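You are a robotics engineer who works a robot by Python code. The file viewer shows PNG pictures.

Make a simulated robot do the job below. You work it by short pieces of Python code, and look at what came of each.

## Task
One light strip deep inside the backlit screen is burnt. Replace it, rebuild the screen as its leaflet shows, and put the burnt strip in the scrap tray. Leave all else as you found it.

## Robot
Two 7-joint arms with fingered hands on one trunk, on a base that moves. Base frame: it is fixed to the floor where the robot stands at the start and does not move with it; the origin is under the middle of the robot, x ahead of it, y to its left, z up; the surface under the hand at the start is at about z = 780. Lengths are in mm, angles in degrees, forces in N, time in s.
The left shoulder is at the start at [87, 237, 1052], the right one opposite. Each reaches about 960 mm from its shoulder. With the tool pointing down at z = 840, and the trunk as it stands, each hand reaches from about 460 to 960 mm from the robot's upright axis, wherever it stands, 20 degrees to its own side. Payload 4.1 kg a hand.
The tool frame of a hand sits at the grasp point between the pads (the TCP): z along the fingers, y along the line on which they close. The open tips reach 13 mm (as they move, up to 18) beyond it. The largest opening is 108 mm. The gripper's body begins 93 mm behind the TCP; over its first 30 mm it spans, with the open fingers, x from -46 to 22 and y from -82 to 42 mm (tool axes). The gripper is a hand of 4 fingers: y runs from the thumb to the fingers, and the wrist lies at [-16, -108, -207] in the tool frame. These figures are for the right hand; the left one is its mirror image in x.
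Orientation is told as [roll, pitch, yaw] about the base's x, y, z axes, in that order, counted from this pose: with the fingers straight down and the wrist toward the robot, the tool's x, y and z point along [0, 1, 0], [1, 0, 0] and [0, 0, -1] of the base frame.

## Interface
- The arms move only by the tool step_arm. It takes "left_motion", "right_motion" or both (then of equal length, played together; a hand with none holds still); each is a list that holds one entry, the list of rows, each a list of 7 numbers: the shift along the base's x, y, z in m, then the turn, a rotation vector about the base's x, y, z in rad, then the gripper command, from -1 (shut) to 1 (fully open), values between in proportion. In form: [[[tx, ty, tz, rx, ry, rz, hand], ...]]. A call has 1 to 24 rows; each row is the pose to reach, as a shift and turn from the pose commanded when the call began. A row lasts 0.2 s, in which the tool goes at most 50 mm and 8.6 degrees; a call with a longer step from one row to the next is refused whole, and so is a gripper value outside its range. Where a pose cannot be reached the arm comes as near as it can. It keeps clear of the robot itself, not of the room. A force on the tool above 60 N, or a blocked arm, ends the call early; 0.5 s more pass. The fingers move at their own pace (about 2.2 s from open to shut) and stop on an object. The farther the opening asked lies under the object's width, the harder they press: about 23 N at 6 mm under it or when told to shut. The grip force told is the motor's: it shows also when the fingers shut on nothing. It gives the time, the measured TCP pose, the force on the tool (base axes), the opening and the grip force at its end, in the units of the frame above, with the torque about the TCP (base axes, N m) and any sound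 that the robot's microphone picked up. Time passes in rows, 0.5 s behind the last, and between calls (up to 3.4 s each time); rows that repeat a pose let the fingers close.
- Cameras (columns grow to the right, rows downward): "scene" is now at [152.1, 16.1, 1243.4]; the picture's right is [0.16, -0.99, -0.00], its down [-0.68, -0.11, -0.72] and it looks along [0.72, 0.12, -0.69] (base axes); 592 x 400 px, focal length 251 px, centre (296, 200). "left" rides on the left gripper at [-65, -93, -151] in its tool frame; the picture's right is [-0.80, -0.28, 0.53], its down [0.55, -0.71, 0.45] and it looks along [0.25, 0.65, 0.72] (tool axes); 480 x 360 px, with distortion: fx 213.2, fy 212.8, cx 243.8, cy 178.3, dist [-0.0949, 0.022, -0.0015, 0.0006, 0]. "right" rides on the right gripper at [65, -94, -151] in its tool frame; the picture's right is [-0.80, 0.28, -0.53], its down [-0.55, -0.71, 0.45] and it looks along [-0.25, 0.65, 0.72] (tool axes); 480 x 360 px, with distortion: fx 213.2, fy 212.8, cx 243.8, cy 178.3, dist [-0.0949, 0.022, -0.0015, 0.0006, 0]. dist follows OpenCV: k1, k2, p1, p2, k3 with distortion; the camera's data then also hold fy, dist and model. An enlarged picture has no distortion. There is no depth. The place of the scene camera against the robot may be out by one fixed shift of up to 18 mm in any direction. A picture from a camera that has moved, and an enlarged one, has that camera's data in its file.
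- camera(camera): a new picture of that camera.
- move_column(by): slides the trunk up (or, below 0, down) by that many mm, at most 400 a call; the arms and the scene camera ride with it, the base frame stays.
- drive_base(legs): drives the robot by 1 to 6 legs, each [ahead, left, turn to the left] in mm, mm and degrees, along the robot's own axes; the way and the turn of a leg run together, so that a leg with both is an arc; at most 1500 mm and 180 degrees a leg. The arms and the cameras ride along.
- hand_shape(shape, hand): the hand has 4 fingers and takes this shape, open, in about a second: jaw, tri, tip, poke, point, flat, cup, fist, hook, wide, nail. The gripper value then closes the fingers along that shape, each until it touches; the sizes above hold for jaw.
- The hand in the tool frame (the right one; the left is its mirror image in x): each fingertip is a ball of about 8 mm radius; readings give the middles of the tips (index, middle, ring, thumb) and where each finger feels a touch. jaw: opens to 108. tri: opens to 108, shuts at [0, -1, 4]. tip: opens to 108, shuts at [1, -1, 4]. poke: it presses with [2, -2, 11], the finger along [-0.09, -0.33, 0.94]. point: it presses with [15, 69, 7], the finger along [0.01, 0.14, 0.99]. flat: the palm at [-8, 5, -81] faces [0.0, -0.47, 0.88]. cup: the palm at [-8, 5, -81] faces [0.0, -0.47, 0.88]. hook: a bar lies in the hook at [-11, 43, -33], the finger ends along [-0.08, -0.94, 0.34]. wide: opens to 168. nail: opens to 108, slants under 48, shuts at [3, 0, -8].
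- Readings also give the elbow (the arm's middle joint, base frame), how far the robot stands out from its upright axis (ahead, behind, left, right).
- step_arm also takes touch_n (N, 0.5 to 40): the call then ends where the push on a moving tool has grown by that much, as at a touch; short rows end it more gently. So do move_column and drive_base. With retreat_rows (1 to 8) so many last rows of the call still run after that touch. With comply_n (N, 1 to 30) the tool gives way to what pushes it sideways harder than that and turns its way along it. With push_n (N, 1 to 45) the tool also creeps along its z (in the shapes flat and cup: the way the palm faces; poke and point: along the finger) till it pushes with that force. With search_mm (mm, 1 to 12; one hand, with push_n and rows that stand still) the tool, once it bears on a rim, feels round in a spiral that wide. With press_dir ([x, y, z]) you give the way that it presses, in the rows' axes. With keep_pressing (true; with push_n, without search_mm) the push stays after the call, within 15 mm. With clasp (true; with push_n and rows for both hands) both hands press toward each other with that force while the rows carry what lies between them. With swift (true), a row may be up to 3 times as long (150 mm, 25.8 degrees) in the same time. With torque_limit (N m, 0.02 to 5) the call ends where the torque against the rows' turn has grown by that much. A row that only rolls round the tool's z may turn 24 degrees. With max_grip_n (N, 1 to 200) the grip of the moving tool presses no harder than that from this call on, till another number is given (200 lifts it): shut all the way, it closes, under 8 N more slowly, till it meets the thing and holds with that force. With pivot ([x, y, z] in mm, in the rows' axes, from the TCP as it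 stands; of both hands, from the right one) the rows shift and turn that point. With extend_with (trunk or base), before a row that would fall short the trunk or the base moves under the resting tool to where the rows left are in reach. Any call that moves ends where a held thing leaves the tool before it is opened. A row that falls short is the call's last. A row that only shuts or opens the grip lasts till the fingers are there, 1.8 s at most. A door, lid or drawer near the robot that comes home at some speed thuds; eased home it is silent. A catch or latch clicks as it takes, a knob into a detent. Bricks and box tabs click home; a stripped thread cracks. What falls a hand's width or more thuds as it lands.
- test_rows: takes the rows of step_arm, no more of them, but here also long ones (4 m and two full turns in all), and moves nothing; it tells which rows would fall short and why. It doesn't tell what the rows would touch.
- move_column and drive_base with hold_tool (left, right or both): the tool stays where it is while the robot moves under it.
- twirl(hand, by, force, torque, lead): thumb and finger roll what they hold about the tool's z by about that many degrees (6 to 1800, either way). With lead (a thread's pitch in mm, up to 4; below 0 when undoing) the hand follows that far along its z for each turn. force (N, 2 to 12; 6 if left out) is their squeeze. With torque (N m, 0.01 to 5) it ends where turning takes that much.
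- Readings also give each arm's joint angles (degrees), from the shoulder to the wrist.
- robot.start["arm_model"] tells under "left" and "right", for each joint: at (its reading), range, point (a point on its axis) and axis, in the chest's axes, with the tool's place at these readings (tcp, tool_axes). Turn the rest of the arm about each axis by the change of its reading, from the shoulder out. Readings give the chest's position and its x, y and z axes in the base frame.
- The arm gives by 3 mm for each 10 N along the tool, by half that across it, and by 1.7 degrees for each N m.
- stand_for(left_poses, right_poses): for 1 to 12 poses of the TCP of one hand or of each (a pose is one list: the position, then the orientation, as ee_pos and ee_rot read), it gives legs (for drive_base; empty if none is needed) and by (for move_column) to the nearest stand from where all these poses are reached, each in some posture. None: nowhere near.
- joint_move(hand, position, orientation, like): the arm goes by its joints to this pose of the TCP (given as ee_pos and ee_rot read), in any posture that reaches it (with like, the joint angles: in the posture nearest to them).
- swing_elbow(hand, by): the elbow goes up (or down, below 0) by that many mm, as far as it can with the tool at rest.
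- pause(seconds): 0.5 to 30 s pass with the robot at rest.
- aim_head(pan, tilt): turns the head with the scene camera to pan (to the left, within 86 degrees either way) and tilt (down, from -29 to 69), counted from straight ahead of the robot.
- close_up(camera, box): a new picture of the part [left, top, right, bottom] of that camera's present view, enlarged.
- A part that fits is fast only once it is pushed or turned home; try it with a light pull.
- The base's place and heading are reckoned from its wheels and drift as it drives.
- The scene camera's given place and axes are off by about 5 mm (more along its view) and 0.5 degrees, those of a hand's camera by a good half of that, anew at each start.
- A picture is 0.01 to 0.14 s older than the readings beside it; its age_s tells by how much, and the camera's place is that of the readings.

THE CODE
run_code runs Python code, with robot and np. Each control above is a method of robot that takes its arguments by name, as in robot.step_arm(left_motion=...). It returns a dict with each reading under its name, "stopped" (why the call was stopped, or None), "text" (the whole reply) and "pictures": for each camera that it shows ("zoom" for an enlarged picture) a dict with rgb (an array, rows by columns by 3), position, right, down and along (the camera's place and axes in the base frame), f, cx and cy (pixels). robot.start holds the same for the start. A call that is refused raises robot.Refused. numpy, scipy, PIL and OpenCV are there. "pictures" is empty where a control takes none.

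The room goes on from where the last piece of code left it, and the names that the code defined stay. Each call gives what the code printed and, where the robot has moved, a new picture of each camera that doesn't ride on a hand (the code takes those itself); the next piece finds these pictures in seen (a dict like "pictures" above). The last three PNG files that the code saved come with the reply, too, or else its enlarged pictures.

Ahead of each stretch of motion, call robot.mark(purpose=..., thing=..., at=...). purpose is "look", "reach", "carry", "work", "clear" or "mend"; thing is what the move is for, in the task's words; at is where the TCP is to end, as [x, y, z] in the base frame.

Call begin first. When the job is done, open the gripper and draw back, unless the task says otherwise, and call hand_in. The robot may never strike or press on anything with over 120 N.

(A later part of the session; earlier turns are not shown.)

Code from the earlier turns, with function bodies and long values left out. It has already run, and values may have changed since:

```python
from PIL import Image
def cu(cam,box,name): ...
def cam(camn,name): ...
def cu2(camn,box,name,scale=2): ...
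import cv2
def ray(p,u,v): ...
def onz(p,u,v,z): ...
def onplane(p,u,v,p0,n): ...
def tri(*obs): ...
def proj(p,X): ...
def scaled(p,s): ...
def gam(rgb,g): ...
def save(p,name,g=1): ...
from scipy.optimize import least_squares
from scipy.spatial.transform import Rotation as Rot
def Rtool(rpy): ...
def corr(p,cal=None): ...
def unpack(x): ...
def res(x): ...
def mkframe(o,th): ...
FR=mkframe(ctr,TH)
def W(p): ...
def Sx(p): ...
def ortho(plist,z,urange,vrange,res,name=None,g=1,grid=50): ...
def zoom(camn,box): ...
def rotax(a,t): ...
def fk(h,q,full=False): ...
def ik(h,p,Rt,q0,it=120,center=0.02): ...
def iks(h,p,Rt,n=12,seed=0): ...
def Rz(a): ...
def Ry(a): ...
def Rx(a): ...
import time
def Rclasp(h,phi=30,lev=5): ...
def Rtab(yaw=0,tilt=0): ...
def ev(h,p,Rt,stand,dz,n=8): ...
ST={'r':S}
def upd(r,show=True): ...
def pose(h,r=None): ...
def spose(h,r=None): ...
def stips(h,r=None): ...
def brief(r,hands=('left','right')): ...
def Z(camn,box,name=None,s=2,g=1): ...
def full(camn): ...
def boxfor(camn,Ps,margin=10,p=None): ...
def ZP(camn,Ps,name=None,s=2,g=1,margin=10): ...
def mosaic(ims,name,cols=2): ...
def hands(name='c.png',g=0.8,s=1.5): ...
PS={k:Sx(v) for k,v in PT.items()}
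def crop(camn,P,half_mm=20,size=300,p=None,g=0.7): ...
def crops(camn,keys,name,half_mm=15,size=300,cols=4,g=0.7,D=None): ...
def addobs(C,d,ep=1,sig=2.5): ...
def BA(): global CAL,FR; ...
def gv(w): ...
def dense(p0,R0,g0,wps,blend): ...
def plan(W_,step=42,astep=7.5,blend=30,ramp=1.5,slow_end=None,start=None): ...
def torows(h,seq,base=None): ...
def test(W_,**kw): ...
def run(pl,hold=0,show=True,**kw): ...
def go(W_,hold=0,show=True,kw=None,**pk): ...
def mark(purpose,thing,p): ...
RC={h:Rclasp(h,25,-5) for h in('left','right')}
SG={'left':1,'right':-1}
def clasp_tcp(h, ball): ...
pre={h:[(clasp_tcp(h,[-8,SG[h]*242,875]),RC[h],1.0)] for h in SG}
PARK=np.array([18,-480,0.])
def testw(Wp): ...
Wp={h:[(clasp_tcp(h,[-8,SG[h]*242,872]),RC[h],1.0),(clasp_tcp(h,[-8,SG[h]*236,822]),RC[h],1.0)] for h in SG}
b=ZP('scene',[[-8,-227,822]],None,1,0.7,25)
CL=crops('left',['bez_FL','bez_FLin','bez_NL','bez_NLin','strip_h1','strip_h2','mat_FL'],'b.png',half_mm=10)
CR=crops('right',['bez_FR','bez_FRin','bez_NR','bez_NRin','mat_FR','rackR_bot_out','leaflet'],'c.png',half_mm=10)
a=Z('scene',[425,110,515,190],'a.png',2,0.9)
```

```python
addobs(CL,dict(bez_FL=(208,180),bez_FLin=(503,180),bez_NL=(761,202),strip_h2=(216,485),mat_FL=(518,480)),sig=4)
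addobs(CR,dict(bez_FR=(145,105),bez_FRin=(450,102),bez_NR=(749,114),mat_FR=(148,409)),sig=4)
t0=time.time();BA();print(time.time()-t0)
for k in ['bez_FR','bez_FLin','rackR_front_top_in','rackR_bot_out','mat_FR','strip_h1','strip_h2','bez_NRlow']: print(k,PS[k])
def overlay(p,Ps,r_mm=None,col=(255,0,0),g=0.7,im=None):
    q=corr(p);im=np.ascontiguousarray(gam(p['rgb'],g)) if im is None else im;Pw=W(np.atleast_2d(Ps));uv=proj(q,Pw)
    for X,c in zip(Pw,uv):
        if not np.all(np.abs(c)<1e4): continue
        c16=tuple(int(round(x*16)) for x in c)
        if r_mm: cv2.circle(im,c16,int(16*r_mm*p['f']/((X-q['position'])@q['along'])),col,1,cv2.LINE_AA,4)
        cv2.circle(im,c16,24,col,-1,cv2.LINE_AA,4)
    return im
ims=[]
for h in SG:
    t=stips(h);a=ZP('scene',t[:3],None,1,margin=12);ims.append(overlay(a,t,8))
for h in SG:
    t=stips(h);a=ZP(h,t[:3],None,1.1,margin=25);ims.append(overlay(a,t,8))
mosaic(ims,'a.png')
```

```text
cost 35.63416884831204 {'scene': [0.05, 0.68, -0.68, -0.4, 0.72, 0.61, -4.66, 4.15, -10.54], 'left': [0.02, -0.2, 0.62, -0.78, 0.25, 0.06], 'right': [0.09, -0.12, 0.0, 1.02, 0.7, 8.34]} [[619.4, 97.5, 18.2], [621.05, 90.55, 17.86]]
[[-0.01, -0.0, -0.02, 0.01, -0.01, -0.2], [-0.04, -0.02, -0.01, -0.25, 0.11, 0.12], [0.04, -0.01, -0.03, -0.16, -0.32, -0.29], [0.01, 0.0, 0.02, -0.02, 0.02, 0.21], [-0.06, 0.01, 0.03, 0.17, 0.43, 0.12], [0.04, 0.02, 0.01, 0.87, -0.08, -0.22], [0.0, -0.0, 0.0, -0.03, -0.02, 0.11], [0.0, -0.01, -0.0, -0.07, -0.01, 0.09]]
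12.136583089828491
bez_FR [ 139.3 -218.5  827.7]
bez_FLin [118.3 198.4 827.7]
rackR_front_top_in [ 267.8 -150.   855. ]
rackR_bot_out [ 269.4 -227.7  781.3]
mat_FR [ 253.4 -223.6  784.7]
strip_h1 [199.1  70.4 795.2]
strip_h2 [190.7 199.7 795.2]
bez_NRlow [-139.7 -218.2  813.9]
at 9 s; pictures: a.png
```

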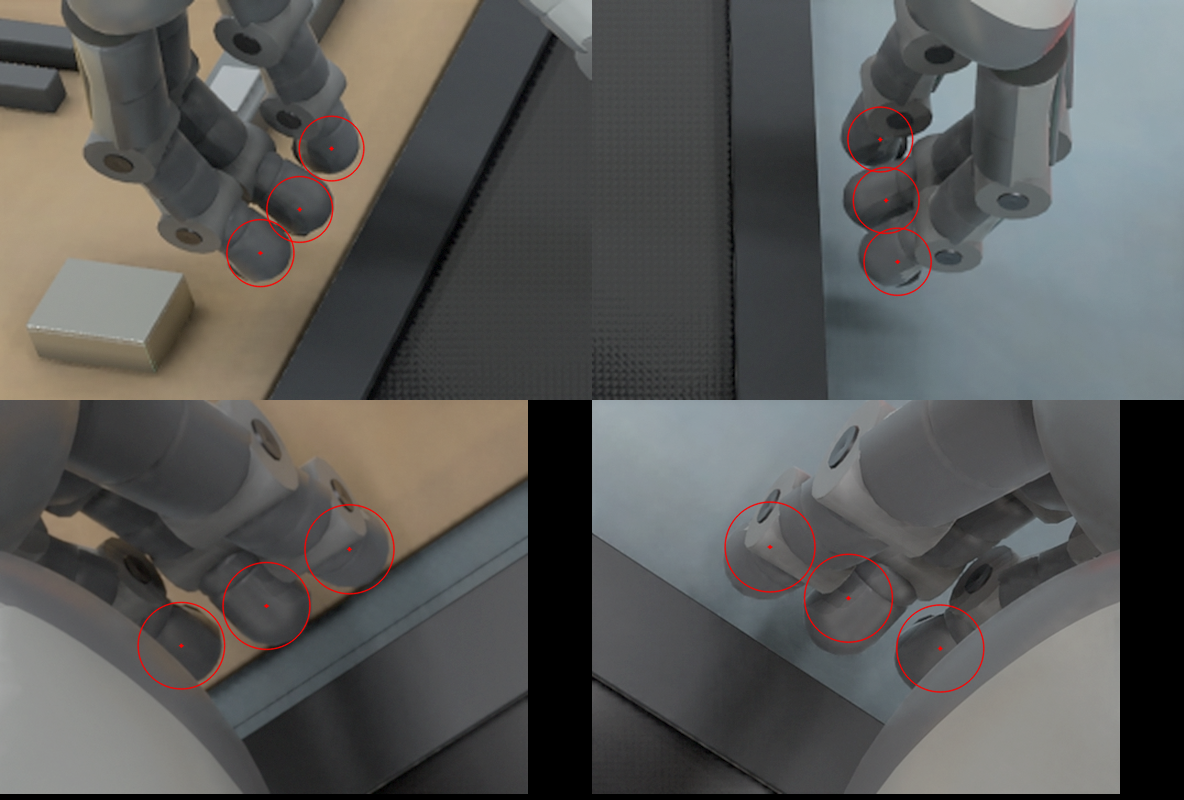

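```python
RC={h:Rz(-3.0*SG[h]*0)@RC[h] for h in SG}
def levelR(h):
    # turn a little so that the three tips lie level and along the bezel's side
    R=RC[h];t=np.array(ST['r'][h+'_fingertips'])[:3]@R.T;d=t[0]-t[2]
    return Rz(-np.degrees(np.arctan2(d[1],d[0])))@R
RC={h:levelR(h) for h in SG}
Wp={'left':[(clasp_tcp('left',[-8,228,821.5]),RC['left'],1.0)],'right':[(clasp_tcp('right',[-8,-229.5,821.5]),RC['right'],1.0)]}
mark("reach","bezel of the screen",Wp['right'][-1][0])
r=go(Wp,step=6,astep=2,ramp=1)
for h in SG: print(stips(h))
Z0=[0,0,0,0,0,0,1.0]
r=upd(robot.step_arm(left_motion=[[Z0]*6],right_motion=[[Z0]*6],clasp=True,push_n=10))
print(r['text'])
for h in SG: print(stips(h))
```

```text
t 9.8 stopped: None
  left S [  3.8 174.4 850.4] F [ 0.3  0.1 -0.5] T [0.03, -0.03, 0.0] open 107.4 grip 0.0 q [48, 54, -53, 109, 60, -100, 151]
  right S [   1.8 -173.2  851.1] F [0.5 0.3 0.4] T [-0.02, -0.02, -0.01] open 107.5 grip 0.2 q [67, 33, -63, 81, -116, 98, -29]
   left joints allow a turn about the tool's z of [360.0, -30.0]
   right joints allow a turn about the tool's z of [250.0, -260.0]
   err left [ 0.7  0.5 -0.6] [0.0, -0.08, 0.16]
   err right [-0.3  1.7  0.2] [0.1, -0.08, 0.08]
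[[ 11.1 228.8 821.4]
 [ -8.  228.  819.4]
 [-25.3 228.7 821.9]
 [ -0.4 117.5 873.6]]
[[  10.1 -227.8  822.5]
 [  -7.5 -227.6  820.5]
 [ -27.  -227.8  821.8]
 [  -4.  -116.7  874.8]]
t 11.5 stopped: None
  left S [  4.2 169.6 851.7] F [ 1.  12.2 -0.2] T [0.29, -0.06, -0.13] open 105.9 grip 0.1 q [48, 54, -53, 109, 59, -101, 152]
  right S [   2.5 -168.8  848.9] F [ -0.4 -11.3  -0.4] T [-0.24, 0.0, 0.04] open 105.8 grip 0.1 q [68, 32, -64, 81, -117, 99, -28]
   left_mean force [-1.52, 6.16, 0.31]
   left_touch [[-8.3, 56.9, 3.7], [9.9, 58.9, 6.2], [28.3, 57.9, 1.9], None]
   right_mean force [1.56, -6.35, 0.58]
   right_touch [[7.5, 55.3, 2.4], [-9.3, 59.5, 5.3], [-28.3, 57.7, 2.2], None]
   left joints allow a turn about the tool's z of [360.0, -30.0]
   right joints allow a turn about the tool's z of [230.0, -260.0]
time_s: 11.5
left_ee_pos: [573.0, 253.3, 851.7]
left_ee_rot: [-5.7, 24.1, 109.8]
left_force: [-2.8, 11.9, -0.2]
left_mean force: [-1.52, 6.16, 0.31]
left_ft_torque: [0.29, 0.03, -0.13]
left_opening: 105.9
left_grasp_force: 0.1
left_shape: jaw
left_fingertips: [[-9.1, 62.2, 2.6], [10.0, 64.6, 4.8], [26.9, 64.4, 0.0], [6.4, -61.2, 2.2]]
left_touch: [[-8.3, 56.9, 3.7], [9.9, 58.9, 6.2], [28.3, 57.9, 1.9], -]
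left_joint angles: [48.0, 53.7, -53.1, 108.8, 59.2, -101.4, 151.9]
left_elbow: [227.9, 363.3, 1067.4]
right_ee_pos: [675.2, -69.4, 848.9]
right_ee_rot: [5.5, 24.1, -73.0]
right_force: [3.1, -10.9, -0.4]
right_mean force: [1.56, -6.35, 0.58]
right_ft_torque: [-0.23, -0.07, 0.04]
right_opening: 105.8
right_grasp_force: 0.1
right_shape: jaw
right_fingertips: [[9.3, 61.2, 3.7], [-9.2, 64.2, 3.3], [-27.4, 63.1, -0.5], [-6.8, -61.2, 1.7]]
right_touch: [[7.5, 55.3, 2.4], [-9.3, 59.5, 5.3], [-28.3, 57.7, 2.2], -]
right_joint angles: [67.7, 32.2, -63.9, 80.7, -116.8, 98.9, -28.5]
right_elbow: [586.4, -396.0, 1105.2]
left joints allow a turn about the tool's z of: [360.0, -30.0]
right joints allow a turn about the tool's z of: [230.0, -260.0]
trunk travel left (down, up): [-700.0, 240.0]
robot x, y, heading: [61.6, -209.9, 17.9]
stands out: [700.0, 289.0, 573.0, 417.0]
chest position: [62.6, -205.2, 1193.5]
chest axes: [[0.9515, 0.3076, -0.0049], [-0.3076, 0.9515, -0.0009], [0.0043, 0.0023, 1.0]]
head pan, tilt: [9.2, 43.4]
[[ 11.6 226.  824.8]
 [ -7.2 225.9 820.1]
 [-24.5 226.4 823. ]
 [ -0.  112.5 874.1]]
[[  11.3 -223.7  821.4]
 [  -7.2 -225.6  818.9]
 [ -25.7 -225.2  821.2]
 [  -3.3 -111.9  871.8]]
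at 12 s; pictures: scene
```

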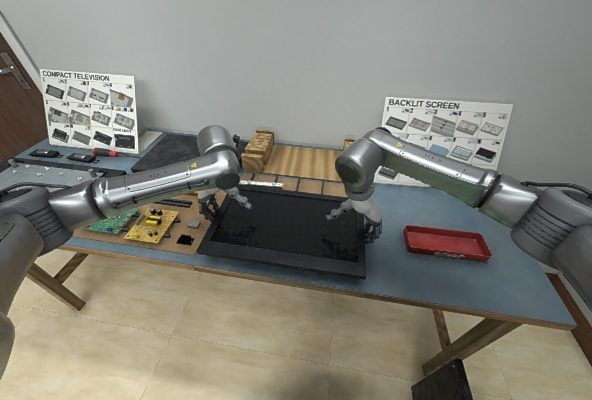

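```python
BZ0={h:spose(h) for h in SG};BZtips={h:stips(h) for h in SG}
def rel(shifts,g=1.0):
    return [[[float(x) for x in np.r_[FR['R']@np.array(s,float)/1000,0,0,0,g]] for s in shifts]]
mark("work","bezel of the screen",BZ0['right'][0]+[0,0,6])
sh=[[0,0,z] for z in (1,2,3,4,5,6,6,6)]
r=upd(robot.step_arm(left_motion=rel(sh),right_motion=rel(sh),clasp=True,push_n=12))
for h in SG: print(stips(h))
CS=crops('scene',['bez_FR','bez_FL','bez_NR','bez_NL'],'a.png',half_mm=25)
```

```text
t 13.6 stopped: None
  left S [  3.3 169.8 856.2] F [ 0.4 11.5  0.2] T [0.31, -0.03, -0.13] open 105.1 grip 0.0 q [48, 54, -53, 109, 60, -102, 152]
  right S [   1.5 -171.   854.7] F [  0.6 -11.6  -1.1] T [-0.32, 0.05, 0.12] open 105.7 grip 0.1 q [68, 33, -64, 81, -116, 99, -29]
   left_mean force [-3.7, 11.58, -0.61]
   left_touch [[-7.4, 55.0, 3.4], [10.6, 56.6, 5.3], [28.4, 57.6, 2.7], None]
   right_mean force [3.55, -11.69, -0.81]
   right_touch [[7.6, 54.8, 3.3], [-9.3, 57.4, 6.2], [-27.9, 57.1, 1.7], None]
   left joints allow a turn about the tool's z of [360.0, -30.0]
   right joints allow a turn about the tool's z of [230.0, -260.0]
   heard pop
[[ 10.6 225.7 828.8]
 [ -8.  224.  825.8]
 [-25.9 223.6 827.3]
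 [ -0.9 112.6 878.5]]
[[  10.2 -226.7  826. ]
 [  -8.1 -225.9  825. ]
 [ -26.6 -227.2  827.7]
 [  -4.4 -114.1  877.6]]
at 14 s; pictures: scene, a.png
```

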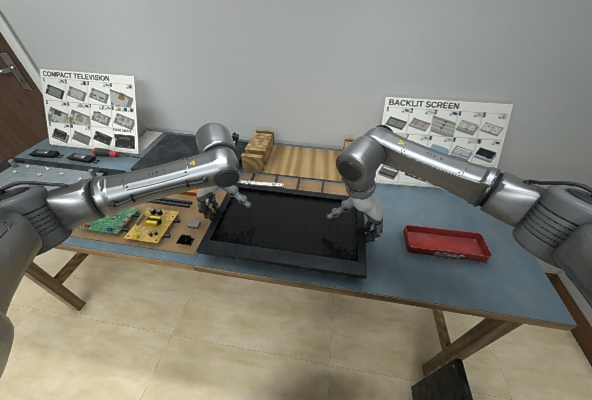

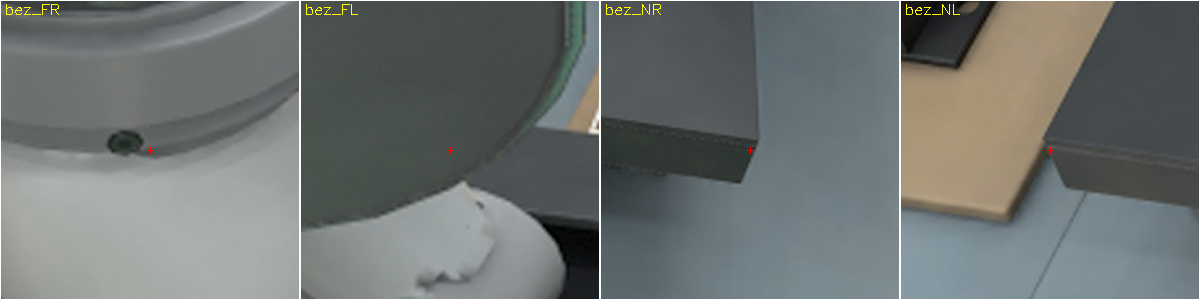

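```python
def relpath(wps,step=40,blend=25,ramp=2.5):
    pl=plan({'left':[(np.array(w,float),np.eye(3),None) for w in wps]},step=step,blend=blend,ramp=ramp,start={'left':(np.zeros(3),np.eye(3))})
    return [s[0] for s in pl['left']]
sh=relpath([[0,0,45],[18,-480,45],[18,-480,-26]],step=40,blend=22,ramp=3)
print(len(sh),np.array(sh))
mark("carry","bezel of the screen",spose('right')[0]+sh[-1])
r=upd(robot.step_arm(left_motion=rel(sh),right_motion=rel(sh),clasp=True,push_n=12))
for h in SG: print(stips(h))
l,rr=hands()
a=Z('scene',[188,170,380,290],'a.png',2.5,0.7)
```

```text
18 [[   0.     0.     6.9]
 [   0.    -0.1   26.3]
 [   0.8  -21.3   45. ]
 [   2.2  -59.9   45. ]
 [   3.7  -98.4   45. ]
 [   5.1 -137.    45. ]
 [   6.6 -175.6   45. ]
 [   8.  -214.1   45. ]
 [   9.5 -252.7   45. ]
 [  10.9 -291.3   45. ]
 [  12.4 -329.8   45. ]
 [  13.8 -368.4   45. ]
 [  15.3 -407.    45. ]
 [  16.7 -445.6   45. ]
 [  18.  -478.7   32.5]
 [  18.  -480.     0.7]
 [  18.  -480.   -18.9]
 [  18.  -480.   -26. ]]
t 17.7 stopped: None
  left S [  21.9 -332.   829.3] F [ 0.6  0.3 -0.5] T [0.03, -0.01, -0.02] open 105.5 grip 0.1 q [77, -14, -64, 42, 56, -96, 162]
  right S [  19.8 -631.6  828.8] F [ 0.2 -0.3  1.3] T [0.02, 0.04, 0.03] open 103.7 grip 0.1 q [50, 71, -58, 66, -105, 75, -79]
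   left joints allow a turn about the tool's z of [220.0, 0.0]
   right joints allow a turn about the tool's z of [60.0, -70.0]
[[  29.4 -278.8  801.7]
 [  11.5 -279.1  799. ]
 [  -7.1 -278.4  799.8]
 [  17.5 -388.9  852.3]]
[[  28.2 -686.5  801.5]
 [  10.4 -685.9  798.1]
 [  -8.1 -685.8  798.7]
 [  13.9 -575.1  852.6]]
at 18 s; pictures: scene, c.png, a.png
```

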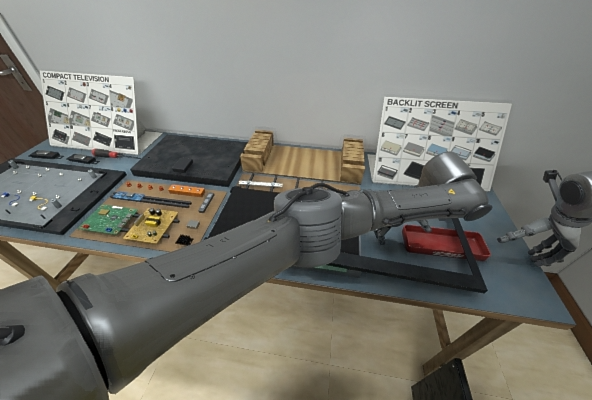

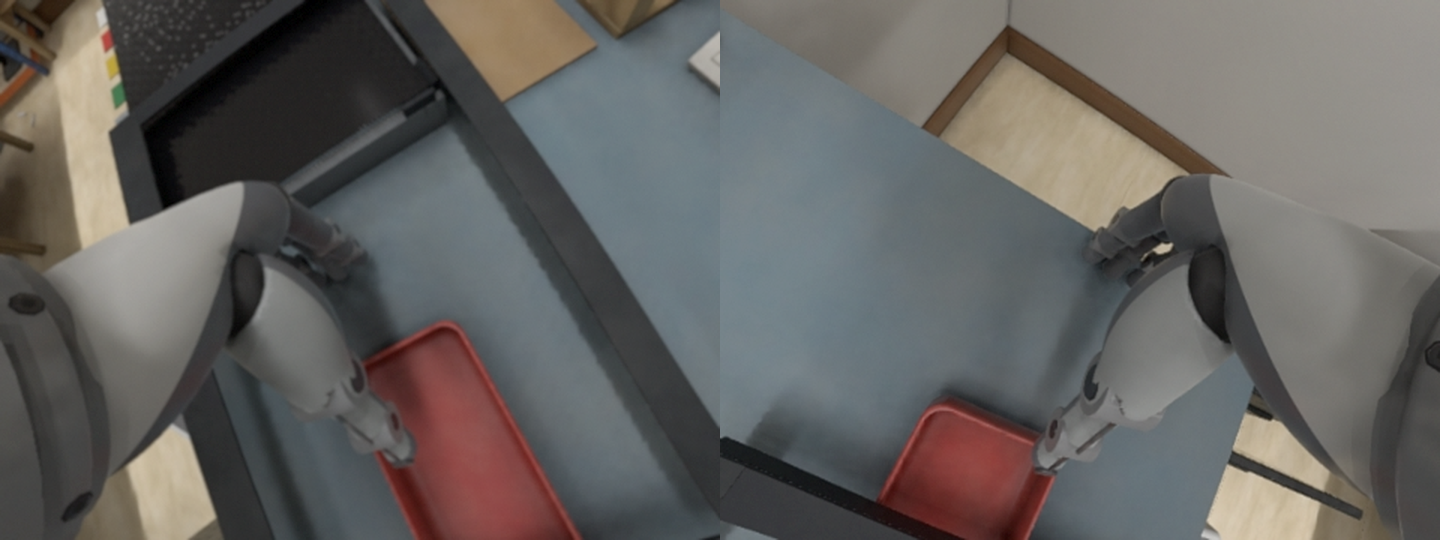

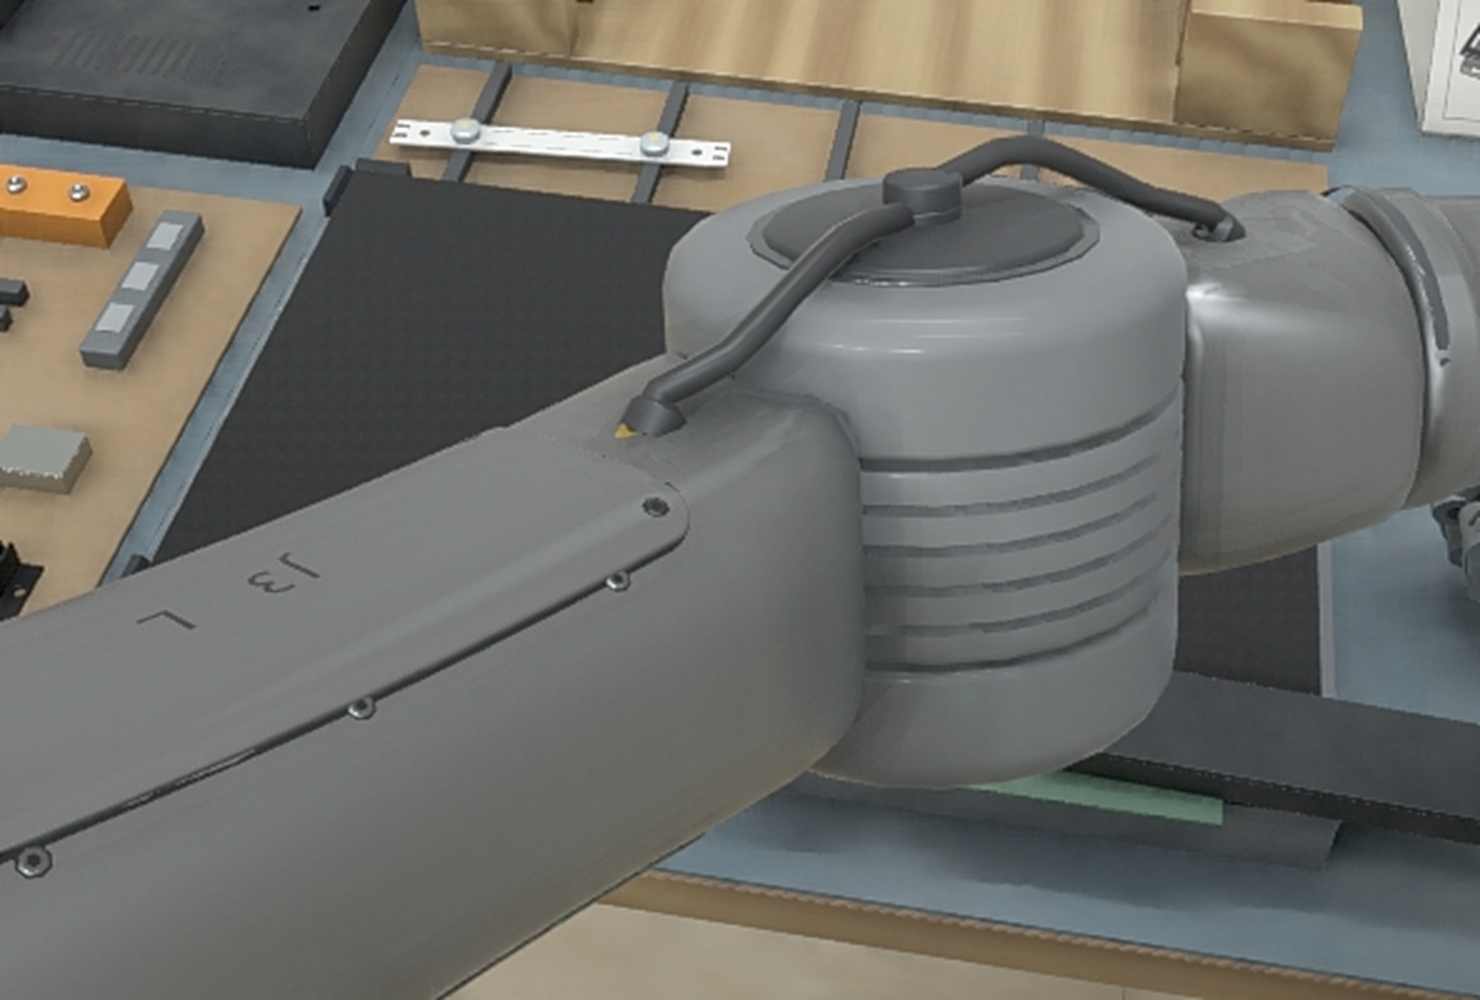

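```python
print(r['text'])
a=Z('scene',[340,180,520,310],'a.png',2.5,0.7)
b=Z('left',[40,0,340,200],'b.png',2.5,0.6)
c=Z('right',[0,230,280,360],'c.png',2.5,0.6)
```

```text
time_s: 17.7
left_ee_pos: [743.7, -218.7, 829.3]
left_ee_rot: [-5.6, 24.7, 109.6]
left_force: [0.5, 0.5, -0.5]
left_ft_torque: [0.03, 0.0, -0.02]
left_opening: 105.5
left_grasp_force: 0.1
left_shape: jaw
left_fingertips: [[-8.8, 59.6, 3.8], [9.3, 60.9, 4.4], [27.6, 61.8, 1.4], [6.4, -61.2, 2.2]]
left_joint angles: [77.1, -14.2, -64.2, 41.8, 55.8, -96.0, 162.2]
left_elbow: [425.8, -50.4, 1093.4]
right_ee_pos: [833.6, -504.5, 828.8]
right_ee_rot: [5.5, 25.1, -72.8]
right_force: [0.3, -0.2, 1.3]
right_ft_torque: [0.01, 0.05, 0.03]
right_opening: 103.7
right_grasp_force: 0.1
right_shape: jaw
right_fingertips: [[8.8, 61.2, 2.3], [-9.2, 62.3, 3.8], [-27.6, 62.2, 1.5], [-6.8, -61.2, 1.7]]
right_joint angles: [50.5, 70.9, -58.0, 65.6, -105.3, 74.7, -79.4]
right_elbow: [505.2, -653.3, 1149.6]
left joints allow a turn about the tool's z of: [220.0, 0.0]
right joints allow a turn about the tool's z of: [60.0, -70.0]
trunk travel left (down, up): [-700.0, 240.0]
robot x, y, heading: [61.5, -209.9, 17.9]
stands out: [717.0, 289.0, 322.0, 639.0]
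chest position: [64.1, -210.2, 1193.3]
chest axes: [[0.9515, 0.3075, -0.0045], [-0.3075, 0.9516, 0.0033], [0.0053, -0.0017, 1.0]]
head pan, tilt: [9.2, 43.4]
at 18 s; pictures: a.png, b.png, c.png
```

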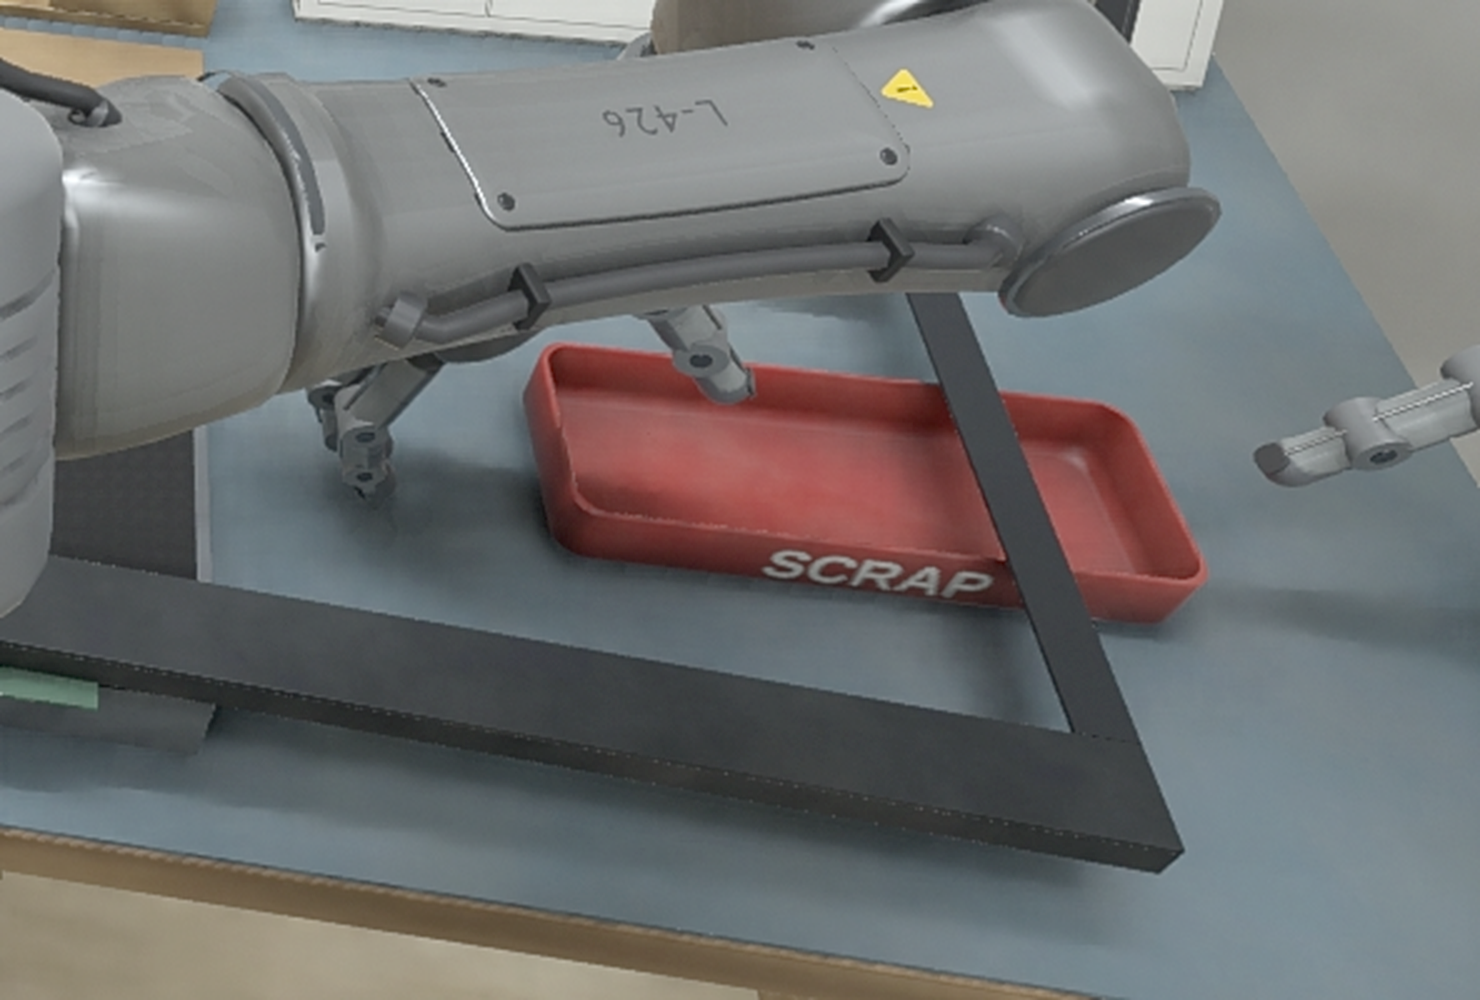

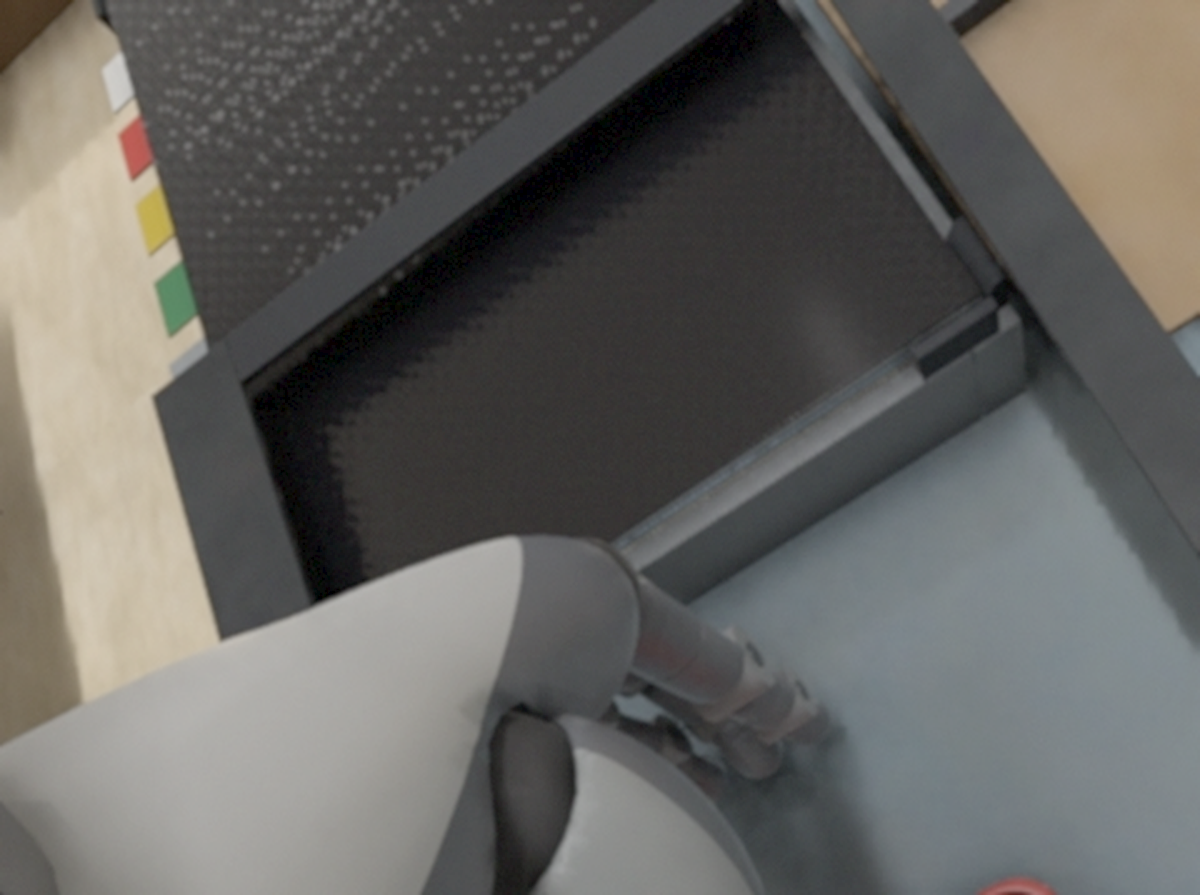

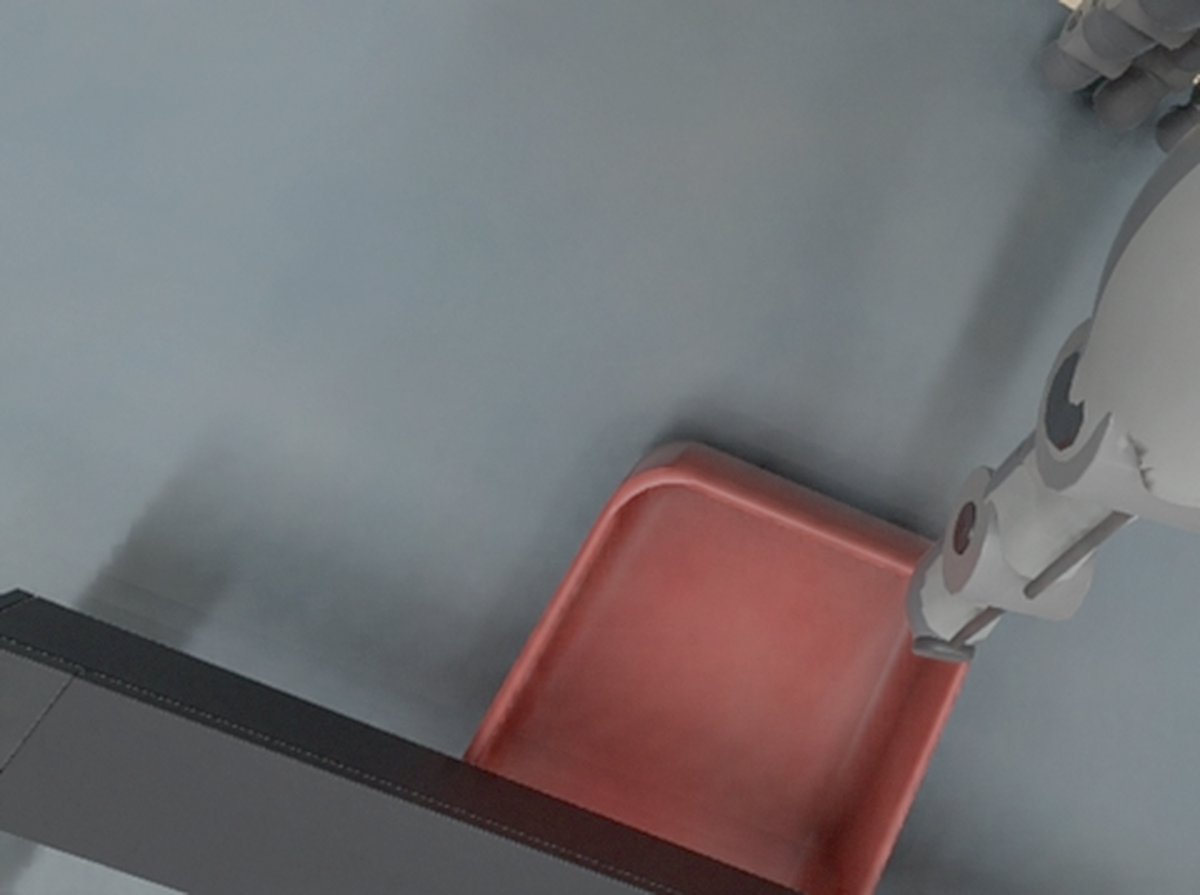

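```python
BZM={k:PS[k]-[0,0,827.7] for k in ['bez_NR','bez_NL','bez_FR','bez_FL','bez_NRin','bez_NLin','bez_FRin','bez_FLin','bez_NRlow']}
BZM['seamR']=np.array([118.4,-218.5,0]);BZM['seamNR']=np.array([-102.6,-218.5,0]);BZM['seamNL']=np.array([-102.6,218.5,0])
def fitpose(obs,x0,prior=None):
    def f(x):
        R=Rot.from_rotvec(np.radians(x[3:])).as_matrix();r=[]
        for M_,p,u,v in obs: r+=list(proj(corr(p),W(x[:3]+R@np.array(M_,float)))[0]-[u,v])
        if prior is not None: r+=list((x-np.array(x0))*prior)
        return np.array(r)
    s=least_squares(f,np.array(x0,float));print('fit',np.round(s.x,2).tolist(),'res',np.round(s.fun,1).tolist());return s.x[:3],Rot.from_rotvec(np.radians(s.x[3:])).as_matrix()
bp,bR=fitpose([(BZM['bez_NR'],a,1184,851),(BZM['bez_NRlow'],a,1160,872),(BZM['bez_NRin'],a,1071,731),(BZM['seamNR'],a,1141,741),(BZM['bez_NL'],b,154,398),(BZM['bez_NLin'],b,243,383),(BZM['seamR'],c,79,672),(BZM['bez_FRin'],c,0,772)],[10,-290,835,0,0,0])
Dd={k:bp+bR@v for k,v in BZM.items()}
for k in Dd: print(k,Dd[k])
CL=crops('left',['bez_FL','bez_FLin','bez_NL','bez_NLin','bez_FRin','bez_FR'],'b.png',D=Dd)
o=ortho([zoom('left',[0,0,240,180]),zoom('left',[150,0,390,180])],824,(-160,160),(-260,240),0.45,'a.png',0.6,50)
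```

```text
fit [15.44, -286.7, 828.19, 2.11, 2.05, -0.38] res [-0.7, -5.3, -2.2, -2.9, 0.9, -1.1, -3.5, 0.0, -1.9, 2.3, 1.3, 2.7, 14.6, -17.2, -9.5, 16.6]
bez_NR [-125.4 -504.2  825.2]
bez_NL [-122.2  -67.5  841.3]
bez_FR [ 153.1 -505.9  815.2]
bez_FL [156.3 -69.2 831.3]
bez_NRin [ -88.6 -484.3  824.6]
bez_NLin [-85.4 -87.6 839.2]
bez_FRin [ 132.6 -485.7  816.7]
bez_FLin [135.1 -89.1 831.3]
bez_NRlow [-126.2 -503.4  811.4]
seamR [ 132.2 -505.8  815.9]
seamNR [ -88.7 -504.4  823.8]
seamNL [-85.5 -67.7 839.9]
at 18 s; pictures: b.png, a.png
```

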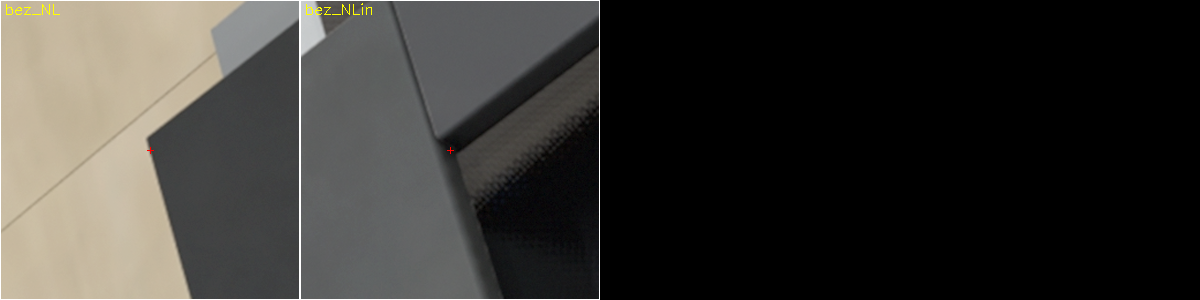

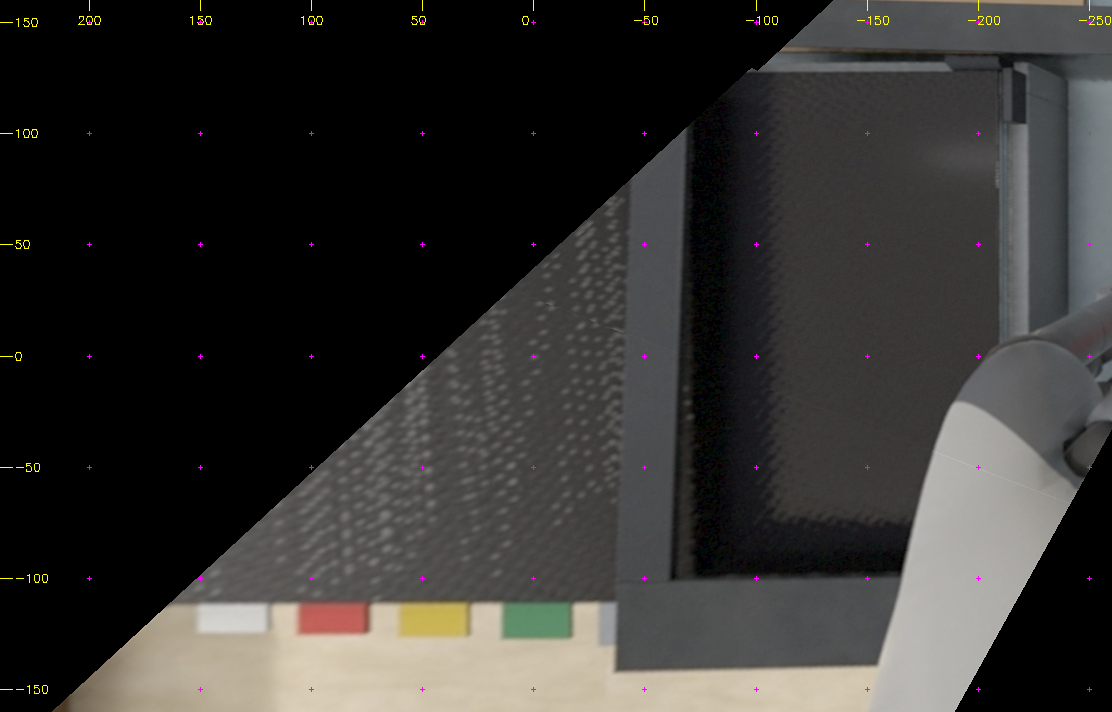

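```python
bp,bR=fitpose([(BZM['bez_NR'],a,1184,851),(BZM['bez_NRlow'],a,1160,872),(BZM['bez_NRin'],a,1071,731),(BZM['seamNR'],a,1141,741),(BZM['bez_NL'],b,154,398),(BZM['bez_NLin'],b,241,378),(BZM['seamR'],c,79,672)],[10,-290,835,0,0,0])
Dd={k:bp+bR@v for k,v in BZM.items()}
for k in Dd: print(k,Dd[k])
def polyover(p,polys,g=0.7,col=(255,0,0),im=None):
    q=corr(p);im=np.ascontiguousarray(gam(p['rgb'],g)) if im is None else im
    for poly in polys:
        poly=np.array(poly,float);P=np.vstack([np.linspace(poly[i],poly[i+1],30) for i in range(len(poly)-1)]);Pw=W(P);uv=proj(q,Pw);ok=((Pw-q['position'])@q['along']>20)&(np.abs(uv).max(1)<5000)
        for i in range(len(P)-1):
            if ok[i] and ok[i+1] and i%3==0: cv2.line(im,tuple(int(x*16) for x in uv[i]),tuple(int(x*16) for x in uv[i+1]),col,1,cv2.LINE_AA,4)
    return im
def bzpolys(bp,bR):
    D_={k:bp+bR@v for k,v in BZM.items()}
    return [[D_[k] for k in('bez_NR','bez_NL','bez_FL','bez_FR','bez_NR')],[D_[k] for k in('bez_NRin','bez_NLin','bez_FLin','bez_FRin','bez_NRin')]]
Image.fromarray(polyover(a,bzpolys(bp,bR))).save('a.png');Image.fromarray(polyover(b,bzpolys(bp,bR),0.6)).save('b.png')
Image.fromarray(polyover(Z('left',[240,0,480,360],None,2.5),bzpolys(bp,bR),0.6)).save('c.png')
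```

```text
fit [15.03, -286.62, 831.57, 1.99, 0.98, -0.8] res [0.1, -1.8, -1.8, -0.2, 3.0, 0.5, -0.9, 1.9, -1.4, -2.3, 1.6, 2.5, -0.1, 0.2]
bez_NR [-127.4 -503.1  826.5]
bez_NL [-121.2  -66.3  841.6]
bez_FR [ 151.2 -506.9  821.6]
bez_FL [157.5 -70.2 836.7]
bez_NRin [ -90.4 -483.4  826.6]
bez_NLin [-84.5 -86.7 840.3]
bez_FRin [ 130.8 -486.5  822.7]
bez_FLin [136.1 -90.  836.4]
bez_NRlow [-127.9 -502.3  812.7]
seamR [ 130.3 -506.6  822. ]
seamNR [ -90.6 -503.6  825.8]
seamNL [-84.4 -66.9 840.9]
at 18 s; pictures: a.png, b.png, c.png
```

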